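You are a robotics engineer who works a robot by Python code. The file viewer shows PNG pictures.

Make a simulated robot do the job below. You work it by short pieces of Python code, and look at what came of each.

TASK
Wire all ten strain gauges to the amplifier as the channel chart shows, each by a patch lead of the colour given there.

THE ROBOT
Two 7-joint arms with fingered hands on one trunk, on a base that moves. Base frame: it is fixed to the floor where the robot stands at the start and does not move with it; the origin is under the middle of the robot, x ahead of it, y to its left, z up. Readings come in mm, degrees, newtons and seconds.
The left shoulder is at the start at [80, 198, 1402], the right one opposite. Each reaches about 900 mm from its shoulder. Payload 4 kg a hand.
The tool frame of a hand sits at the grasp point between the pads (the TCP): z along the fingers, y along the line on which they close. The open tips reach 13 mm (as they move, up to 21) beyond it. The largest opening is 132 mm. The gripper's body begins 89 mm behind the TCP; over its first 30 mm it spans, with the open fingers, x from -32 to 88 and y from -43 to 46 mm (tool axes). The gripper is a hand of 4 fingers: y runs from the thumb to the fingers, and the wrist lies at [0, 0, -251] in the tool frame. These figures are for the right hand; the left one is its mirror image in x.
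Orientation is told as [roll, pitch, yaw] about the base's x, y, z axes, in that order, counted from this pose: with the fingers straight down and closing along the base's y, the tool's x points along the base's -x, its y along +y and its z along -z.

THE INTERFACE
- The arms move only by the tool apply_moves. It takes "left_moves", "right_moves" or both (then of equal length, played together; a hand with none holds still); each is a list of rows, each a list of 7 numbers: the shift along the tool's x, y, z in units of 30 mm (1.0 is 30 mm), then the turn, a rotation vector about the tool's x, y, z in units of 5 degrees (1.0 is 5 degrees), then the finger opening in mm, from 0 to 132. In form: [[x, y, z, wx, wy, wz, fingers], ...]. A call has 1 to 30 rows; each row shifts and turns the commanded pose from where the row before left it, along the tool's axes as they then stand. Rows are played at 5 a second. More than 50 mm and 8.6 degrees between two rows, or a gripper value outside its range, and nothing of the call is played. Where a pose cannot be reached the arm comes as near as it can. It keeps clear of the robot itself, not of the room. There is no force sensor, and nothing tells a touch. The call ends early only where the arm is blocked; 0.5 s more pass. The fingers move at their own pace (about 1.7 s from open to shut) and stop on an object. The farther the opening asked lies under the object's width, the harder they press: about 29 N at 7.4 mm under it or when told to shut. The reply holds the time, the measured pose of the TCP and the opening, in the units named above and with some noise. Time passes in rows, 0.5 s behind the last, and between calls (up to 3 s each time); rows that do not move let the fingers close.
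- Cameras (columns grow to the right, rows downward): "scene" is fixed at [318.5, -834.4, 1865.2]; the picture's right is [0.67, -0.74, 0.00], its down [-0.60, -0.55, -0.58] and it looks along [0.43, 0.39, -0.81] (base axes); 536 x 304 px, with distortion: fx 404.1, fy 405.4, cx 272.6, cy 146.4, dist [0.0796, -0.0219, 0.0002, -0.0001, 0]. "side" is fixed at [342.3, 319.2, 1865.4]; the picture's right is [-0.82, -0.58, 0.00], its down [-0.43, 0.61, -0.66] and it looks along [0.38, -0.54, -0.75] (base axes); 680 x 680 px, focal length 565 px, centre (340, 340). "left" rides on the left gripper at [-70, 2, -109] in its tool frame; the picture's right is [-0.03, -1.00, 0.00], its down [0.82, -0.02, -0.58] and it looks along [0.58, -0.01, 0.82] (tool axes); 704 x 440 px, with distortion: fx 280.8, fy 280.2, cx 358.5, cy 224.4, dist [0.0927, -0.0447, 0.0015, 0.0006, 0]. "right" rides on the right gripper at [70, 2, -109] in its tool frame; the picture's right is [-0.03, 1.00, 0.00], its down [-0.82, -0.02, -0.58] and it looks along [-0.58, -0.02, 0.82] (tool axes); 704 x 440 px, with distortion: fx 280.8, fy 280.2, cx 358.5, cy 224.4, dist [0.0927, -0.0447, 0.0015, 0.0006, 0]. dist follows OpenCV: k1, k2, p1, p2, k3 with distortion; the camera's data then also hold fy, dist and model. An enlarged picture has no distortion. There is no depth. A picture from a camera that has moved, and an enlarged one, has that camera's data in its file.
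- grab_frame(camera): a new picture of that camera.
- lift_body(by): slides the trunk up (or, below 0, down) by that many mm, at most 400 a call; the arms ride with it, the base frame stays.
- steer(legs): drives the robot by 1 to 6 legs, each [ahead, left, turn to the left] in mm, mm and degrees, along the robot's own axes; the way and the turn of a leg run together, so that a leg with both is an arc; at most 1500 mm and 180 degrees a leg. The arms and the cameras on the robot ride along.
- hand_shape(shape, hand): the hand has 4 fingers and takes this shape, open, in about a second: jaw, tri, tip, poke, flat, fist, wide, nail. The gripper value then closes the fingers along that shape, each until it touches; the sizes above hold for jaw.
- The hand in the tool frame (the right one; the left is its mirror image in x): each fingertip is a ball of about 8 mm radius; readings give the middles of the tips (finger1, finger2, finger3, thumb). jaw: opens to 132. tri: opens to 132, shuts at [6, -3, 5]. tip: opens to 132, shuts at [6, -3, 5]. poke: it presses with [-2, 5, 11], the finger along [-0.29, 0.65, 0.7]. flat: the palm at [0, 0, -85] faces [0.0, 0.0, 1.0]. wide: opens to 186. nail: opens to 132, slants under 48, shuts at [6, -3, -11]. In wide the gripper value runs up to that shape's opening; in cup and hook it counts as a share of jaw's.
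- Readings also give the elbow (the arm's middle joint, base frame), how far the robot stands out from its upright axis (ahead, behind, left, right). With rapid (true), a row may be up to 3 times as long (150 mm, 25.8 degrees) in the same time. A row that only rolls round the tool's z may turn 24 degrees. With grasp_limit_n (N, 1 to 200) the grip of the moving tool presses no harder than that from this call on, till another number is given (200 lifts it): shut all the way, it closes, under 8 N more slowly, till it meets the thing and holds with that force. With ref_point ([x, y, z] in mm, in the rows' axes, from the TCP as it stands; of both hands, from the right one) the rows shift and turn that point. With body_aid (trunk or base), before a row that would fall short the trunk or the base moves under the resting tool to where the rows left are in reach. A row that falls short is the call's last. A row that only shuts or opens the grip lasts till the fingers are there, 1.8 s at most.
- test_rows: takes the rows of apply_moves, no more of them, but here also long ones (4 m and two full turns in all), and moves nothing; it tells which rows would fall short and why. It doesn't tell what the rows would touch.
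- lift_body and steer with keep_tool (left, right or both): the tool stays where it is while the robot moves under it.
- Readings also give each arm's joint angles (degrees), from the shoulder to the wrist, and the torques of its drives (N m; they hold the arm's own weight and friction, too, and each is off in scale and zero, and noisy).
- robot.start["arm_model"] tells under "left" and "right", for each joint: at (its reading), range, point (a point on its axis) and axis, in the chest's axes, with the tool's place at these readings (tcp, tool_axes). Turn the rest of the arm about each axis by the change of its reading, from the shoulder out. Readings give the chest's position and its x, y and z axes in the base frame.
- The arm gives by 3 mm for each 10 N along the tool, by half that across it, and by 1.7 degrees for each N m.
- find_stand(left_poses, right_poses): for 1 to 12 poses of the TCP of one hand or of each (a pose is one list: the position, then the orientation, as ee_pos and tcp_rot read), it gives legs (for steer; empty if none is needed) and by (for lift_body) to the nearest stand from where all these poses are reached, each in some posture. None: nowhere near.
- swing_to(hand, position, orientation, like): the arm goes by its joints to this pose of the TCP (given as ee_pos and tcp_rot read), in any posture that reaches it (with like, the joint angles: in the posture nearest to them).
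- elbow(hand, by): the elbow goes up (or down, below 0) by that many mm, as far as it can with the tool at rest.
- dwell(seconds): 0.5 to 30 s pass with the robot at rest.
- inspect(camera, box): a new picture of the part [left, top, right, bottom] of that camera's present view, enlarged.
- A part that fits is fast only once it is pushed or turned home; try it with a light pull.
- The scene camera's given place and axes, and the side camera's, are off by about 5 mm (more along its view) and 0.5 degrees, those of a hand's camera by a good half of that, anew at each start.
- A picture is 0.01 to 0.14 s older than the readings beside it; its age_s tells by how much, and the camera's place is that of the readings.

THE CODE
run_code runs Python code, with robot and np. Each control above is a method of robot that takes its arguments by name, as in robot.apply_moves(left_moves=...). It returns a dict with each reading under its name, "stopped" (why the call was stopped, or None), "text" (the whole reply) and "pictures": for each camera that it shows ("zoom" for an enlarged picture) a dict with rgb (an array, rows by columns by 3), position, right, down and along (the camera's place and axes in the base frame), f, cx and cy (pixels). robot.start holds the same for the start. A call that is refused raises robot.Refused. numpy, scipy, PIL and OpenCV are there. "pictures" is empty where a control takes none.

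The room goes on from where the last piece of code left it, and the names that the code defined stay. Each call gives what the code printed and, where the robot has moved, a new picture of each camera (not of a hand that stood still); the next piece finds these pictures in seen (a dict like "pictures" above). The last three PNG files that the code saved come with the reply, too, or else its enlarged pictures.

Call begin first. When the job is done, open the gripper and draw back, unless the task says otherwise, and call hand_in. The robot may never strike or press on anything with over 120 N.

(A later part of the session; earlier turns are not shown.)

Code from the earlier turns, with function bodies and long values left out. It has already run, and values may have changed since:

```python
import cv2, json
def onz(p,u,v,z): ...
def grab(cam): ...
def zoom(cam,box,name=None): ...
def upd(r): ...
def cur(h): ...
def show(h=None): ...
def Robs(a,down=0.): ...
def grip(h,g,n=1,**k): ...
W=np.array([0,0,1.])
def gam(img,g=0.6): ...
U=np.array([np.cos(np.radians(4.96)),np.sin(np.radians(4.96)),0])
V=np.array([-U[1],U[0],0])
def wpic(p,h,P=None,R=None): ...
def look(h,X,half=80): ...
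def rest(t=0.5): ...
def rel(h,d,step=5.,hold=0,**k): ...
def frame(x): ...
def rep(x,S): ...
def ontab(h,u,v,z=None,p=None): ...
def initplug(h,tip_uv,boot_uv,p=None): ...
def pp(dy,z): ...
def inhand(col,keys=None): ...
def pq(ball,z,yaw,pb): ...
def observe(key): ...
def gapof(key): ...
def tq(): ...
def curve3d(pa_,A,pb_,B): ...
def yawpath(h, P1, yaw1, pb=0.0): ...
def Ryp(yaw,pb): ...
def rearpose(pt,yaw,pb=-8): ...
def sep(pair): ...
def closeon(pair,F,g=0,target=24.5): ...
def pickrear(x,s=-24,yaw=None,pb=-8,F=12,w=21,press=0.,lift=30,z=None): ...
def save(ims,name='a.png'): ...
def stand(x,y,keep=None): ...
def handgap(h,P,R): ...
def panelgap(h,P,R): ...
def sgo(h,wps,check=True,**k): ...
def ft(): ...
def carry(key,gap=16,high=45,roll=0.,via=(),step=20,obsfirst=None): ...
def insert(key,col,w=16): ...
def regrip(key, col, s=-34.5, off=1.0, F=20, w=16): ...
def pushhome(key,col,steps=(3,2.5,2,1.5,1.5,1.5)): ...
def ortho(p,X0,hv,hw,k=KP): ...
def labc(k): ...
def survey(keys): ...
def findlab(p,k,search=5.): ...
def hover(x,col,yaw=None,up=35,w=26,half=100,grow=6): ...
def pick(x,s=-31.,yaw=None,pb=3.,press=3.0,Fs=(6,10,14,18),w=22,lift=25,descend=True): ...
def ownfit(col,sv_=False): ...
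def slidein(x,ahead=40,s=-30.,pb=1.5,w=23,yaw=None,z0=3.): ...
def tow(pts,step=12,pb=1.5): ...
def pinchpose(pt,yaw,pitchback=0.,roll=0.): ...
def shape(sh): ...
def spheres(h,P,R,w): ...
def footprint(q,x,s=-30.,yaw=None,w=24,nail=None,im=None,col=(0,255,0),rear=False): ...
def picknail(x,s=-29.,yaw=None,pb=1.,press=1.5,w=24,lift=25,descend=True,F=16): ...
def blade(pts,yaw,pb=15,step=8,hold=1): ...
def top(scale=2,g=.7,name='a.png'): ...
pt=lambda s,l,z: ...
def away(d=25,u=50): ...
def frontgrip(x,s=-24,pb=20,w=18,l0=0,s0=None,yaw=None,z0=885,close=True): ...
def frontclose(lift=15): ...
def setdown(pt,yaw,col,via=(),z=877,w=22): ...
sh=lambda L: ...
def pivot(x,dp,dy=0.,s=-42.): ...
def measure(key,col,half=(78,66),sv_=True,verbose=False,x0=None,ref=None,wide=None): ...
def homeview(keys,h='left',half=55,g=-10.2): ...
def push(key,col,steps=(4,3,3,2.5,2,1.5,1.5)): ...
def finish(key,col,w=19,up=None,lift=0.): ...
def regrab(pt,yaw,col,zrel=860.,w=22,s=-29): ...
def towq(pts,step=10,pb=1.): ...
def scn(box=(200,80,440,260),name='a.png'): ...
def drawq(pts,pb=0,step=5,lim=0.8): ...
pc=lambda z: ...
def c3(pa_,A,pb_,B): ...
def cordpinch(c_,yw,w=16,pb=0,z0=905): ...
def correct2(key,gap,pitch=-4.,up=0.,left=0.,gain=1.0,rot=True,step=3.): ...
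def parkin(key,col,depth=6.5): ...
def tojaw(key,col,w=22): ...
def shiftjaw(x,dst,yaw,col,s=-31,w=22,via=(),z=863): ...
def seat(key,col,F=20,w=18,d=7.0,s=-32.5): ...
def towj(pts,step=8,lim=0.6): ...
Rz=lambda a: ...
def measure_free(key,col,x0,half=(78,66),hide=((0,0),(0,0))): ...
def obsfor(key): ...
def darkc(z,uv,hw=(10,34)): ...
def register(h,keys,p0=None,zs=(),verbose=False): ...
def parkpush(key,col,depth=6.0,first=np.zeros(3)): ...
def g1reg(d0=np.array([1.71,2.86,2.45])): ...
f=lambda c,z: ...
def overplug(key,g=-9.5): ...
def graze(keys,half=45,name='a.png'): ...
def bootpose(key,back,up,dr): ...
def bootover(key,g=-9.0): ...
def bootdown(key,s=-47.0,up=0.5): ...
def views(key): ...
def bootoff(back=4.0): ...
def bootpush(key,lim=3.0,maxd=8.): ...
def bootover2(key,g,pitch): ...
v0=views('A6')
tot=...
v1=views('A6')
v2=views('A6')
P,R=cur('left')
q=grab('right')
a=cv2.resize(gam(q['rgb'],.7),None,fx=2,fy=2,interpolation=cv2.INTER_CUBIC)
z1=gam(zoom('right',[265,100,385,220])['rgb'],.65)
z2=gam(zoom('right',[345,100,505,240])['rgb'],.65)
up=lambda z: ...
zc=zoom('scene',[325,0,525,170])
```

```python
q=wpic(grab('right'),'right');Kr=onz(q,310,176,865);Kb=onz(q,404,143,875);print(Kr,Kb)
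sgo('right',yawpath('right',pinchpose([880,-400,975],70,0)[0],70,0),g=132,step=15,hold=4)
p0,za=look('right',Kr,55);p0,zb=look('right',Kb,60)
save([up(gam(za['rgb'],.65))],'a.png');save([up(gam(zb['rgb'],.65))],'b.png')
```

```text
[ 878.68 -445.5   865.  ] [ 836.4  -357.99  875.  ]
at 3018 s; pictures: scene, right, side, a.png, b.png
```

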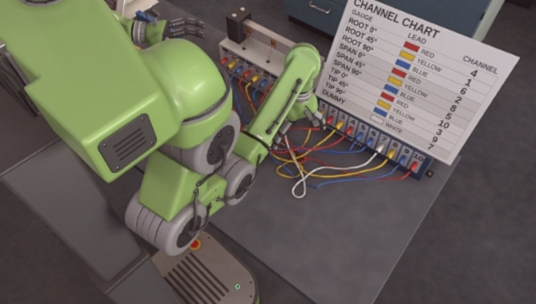

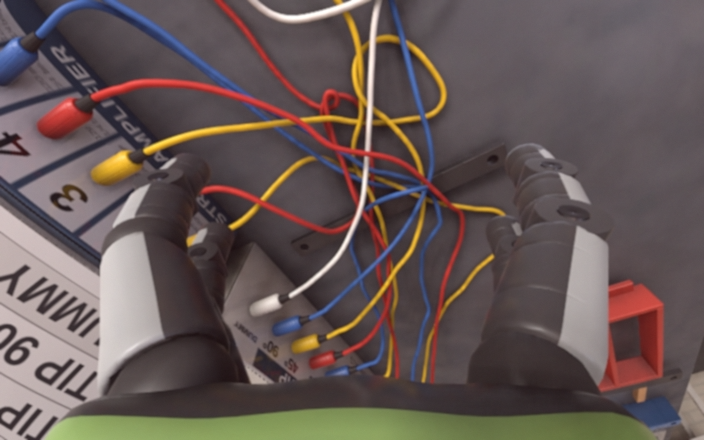

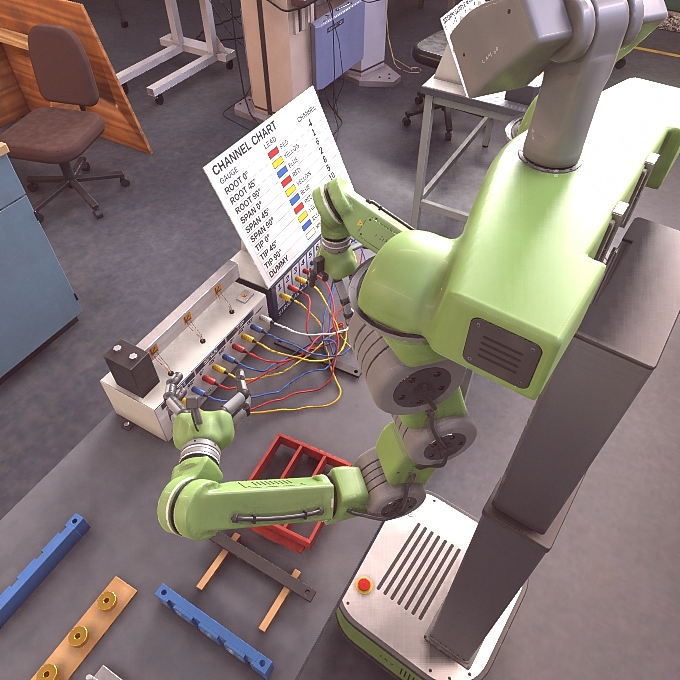

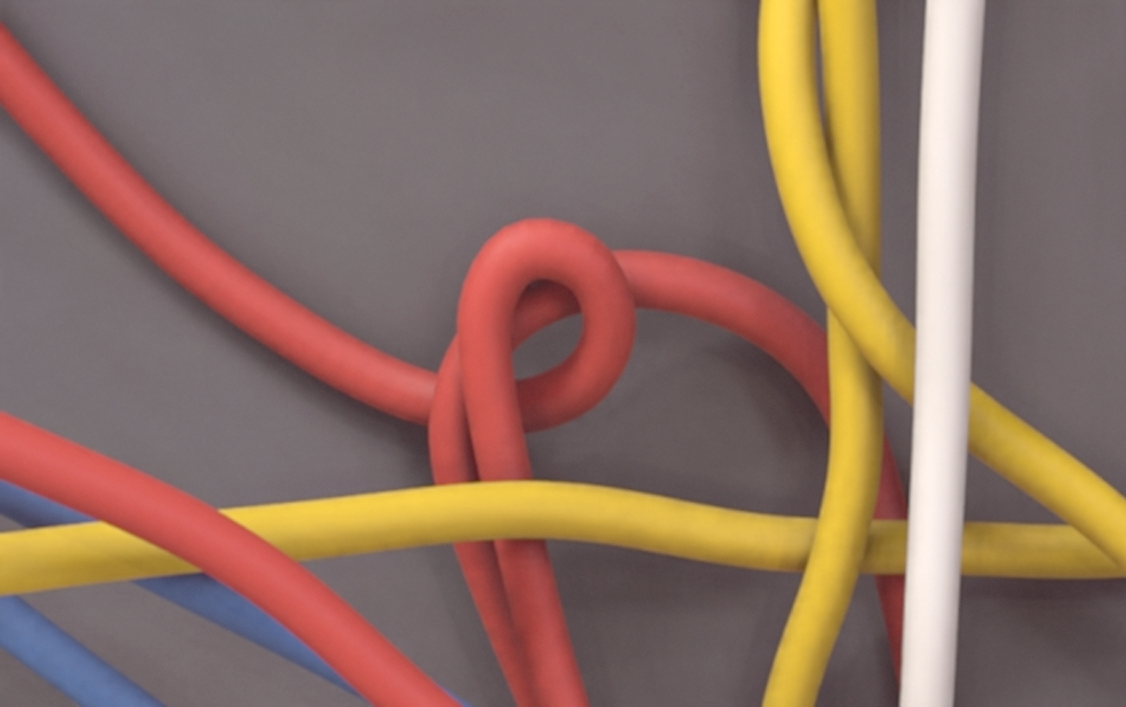

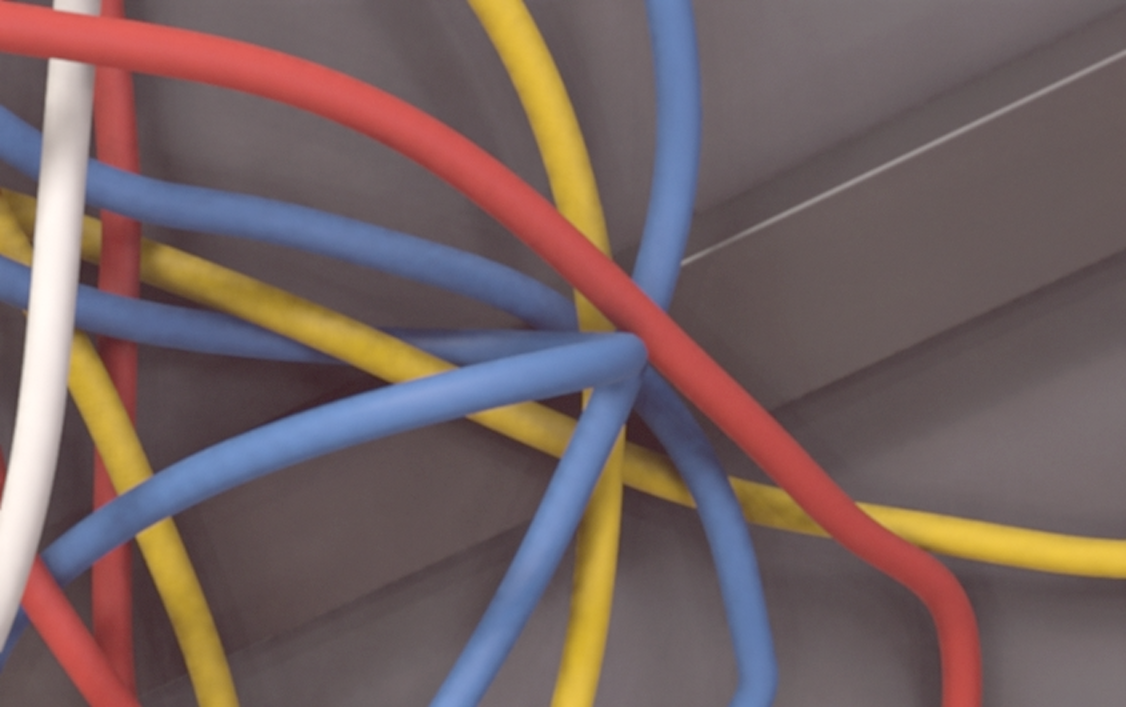

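```python
sgo('right',yawpath('right',pinchpose([860,-480,1010],5,0)[0],5,0),g=90,step=15,hold=1,grasp_limit_n=200)
r=upd(robot.lift_body(by=60));stand(100,-275)
rest(3);show('left');show('right')
s0=robot.start['pictures'];ims=[]
for c in('side',):
    save([s0[c]['rgb'],grab(c)['rgb']],'a.png')
save([cv2.resize(z,None,fx=1.3,fy=1.3,interpolation=cv2.INTER_CUBIC) for z in (s0['scene']['rgb'],grab('scene')['rgb'])],'b.png')
```

```text
base [103.0, -276.6, -0.3]
left [523.0, -39.7, 1131.9] [1.6, -79.9, -51.8] w 85.9 q [51.6, -18.3, 23.3, 107.9, 133.0, -131.6, 68.9] el [179.5, -81.6, 1090.0]
base [102.7, -276.6, -0.3] chest [101.7, -275.2, 1415.4] t 3027.3
right [495.0, -484.5, 1074.3] [0.1, -0.4, 4.8] w 88.8 q [1.8, -46.5, 94.5, 70.2, 107.2, 162.6, 10.2] el [205.6, -470.8, 1214.3]
base [102.7, -276.6, -0.3] chest [101.7, -275.2, 1415.4] t 3027.3
at 3027 s; pictures: scene, right, left, side, a.png, b.png
```

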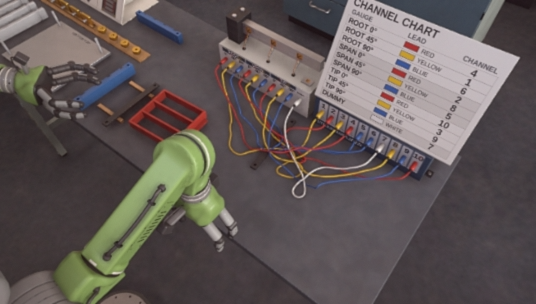

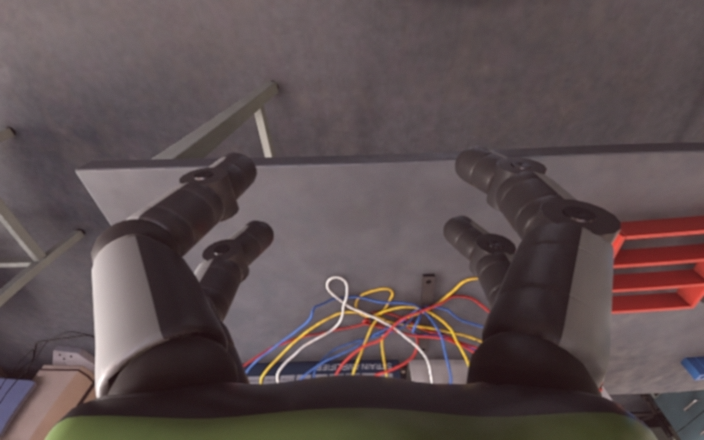

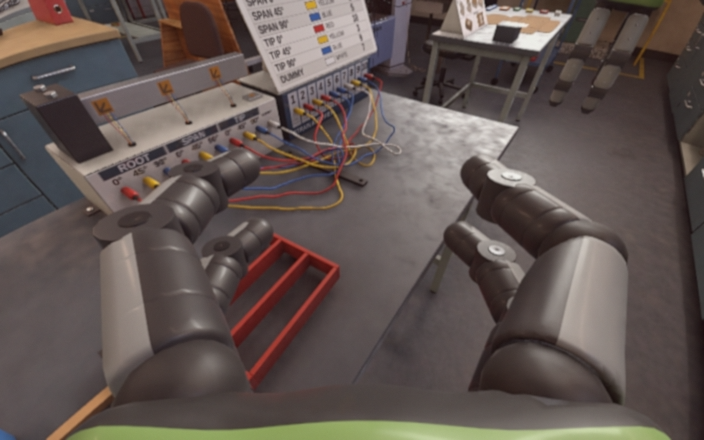

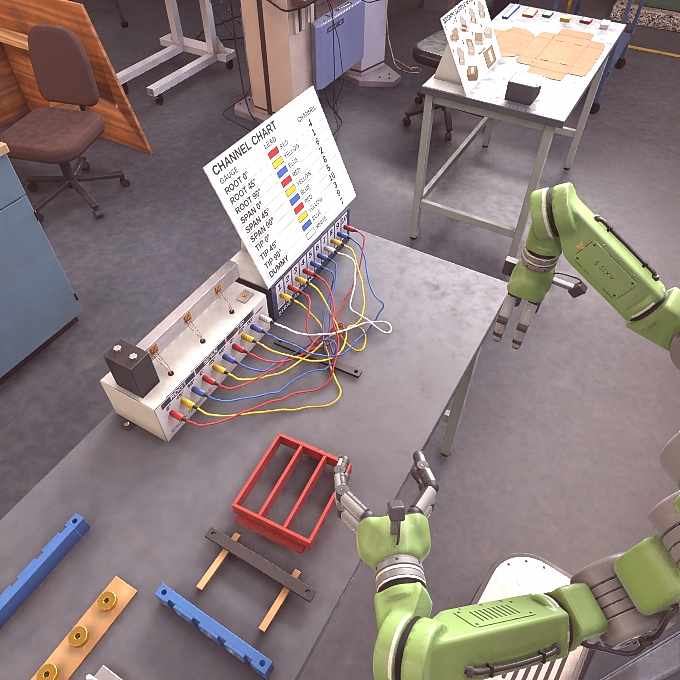

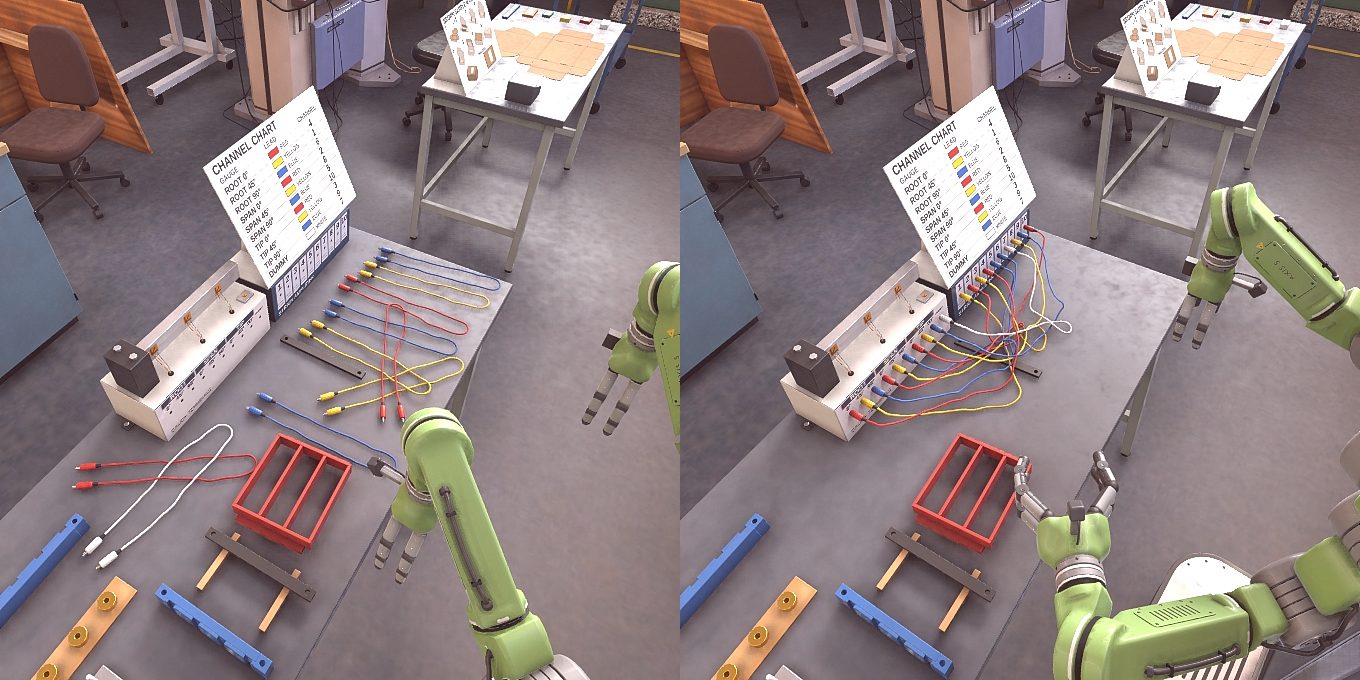

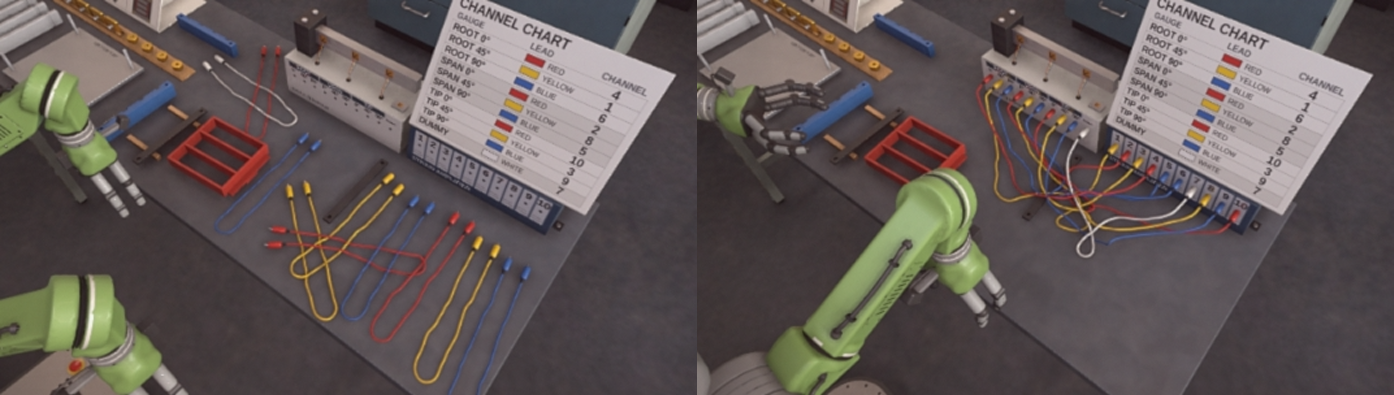

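```python
upd(robot.dwell(seconds=30))
a=zoom('side',[155,300,285,430])['rgb'];b=zoom('side',[265,205,375,315])['rgb']
save([gam(a,.9),gam(b,.9)],'a.png')
ps=grab('side');p0=robot.start['pictures']['side']
print(onz(p0,285,340,853).round(),onz(p0,362,375,853).round(),'->',onz(ps,279,345,853).round(),onz(ps,357,373,853).round())
```

```text
[ 967. -339.  853.] [ 757. -357.  853.] -> [ 969. -319.  853.] [ 770. -355.  853.]
at 3057 s; pictures: scene, side, a.png
```

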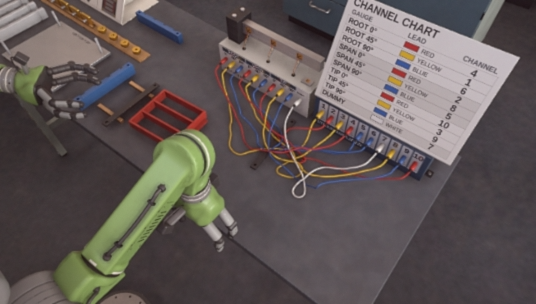

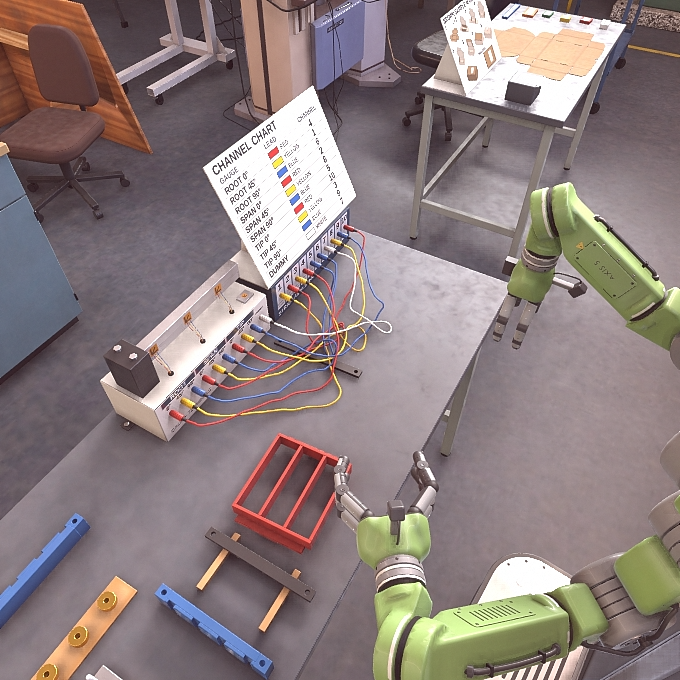

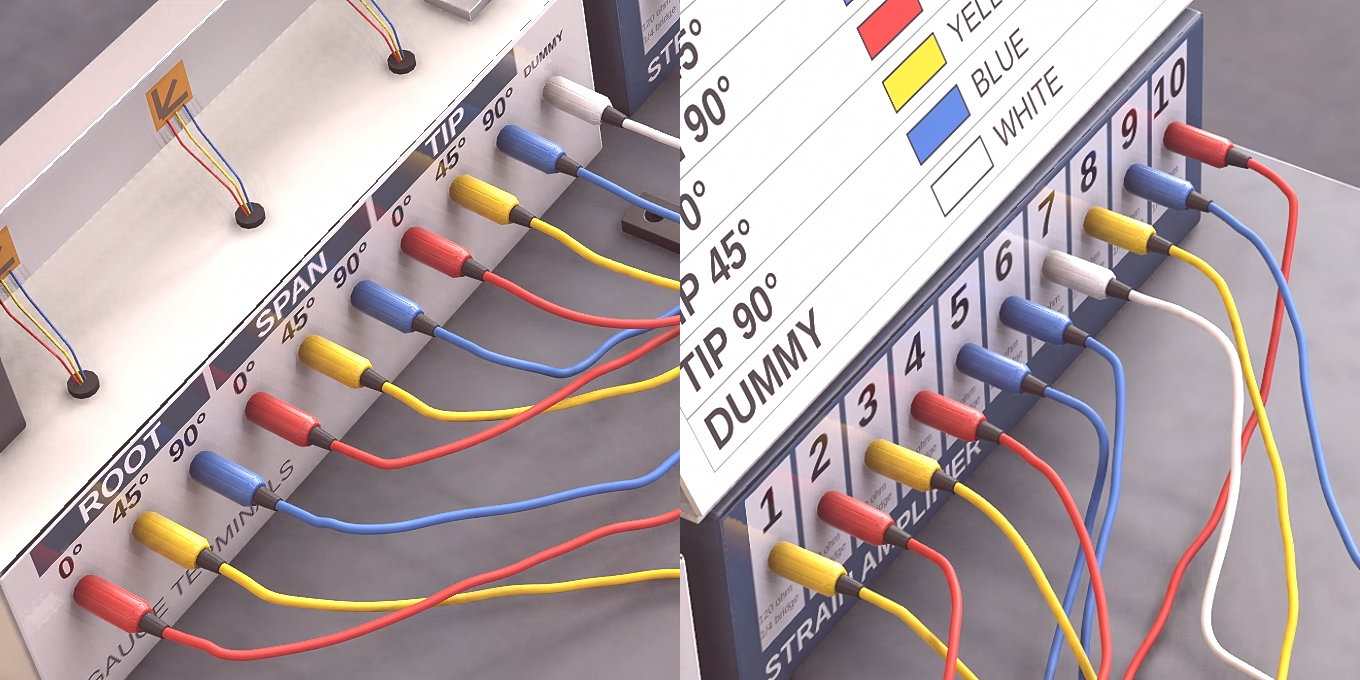

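Request:
hand_in()

```text
Handed in.
```

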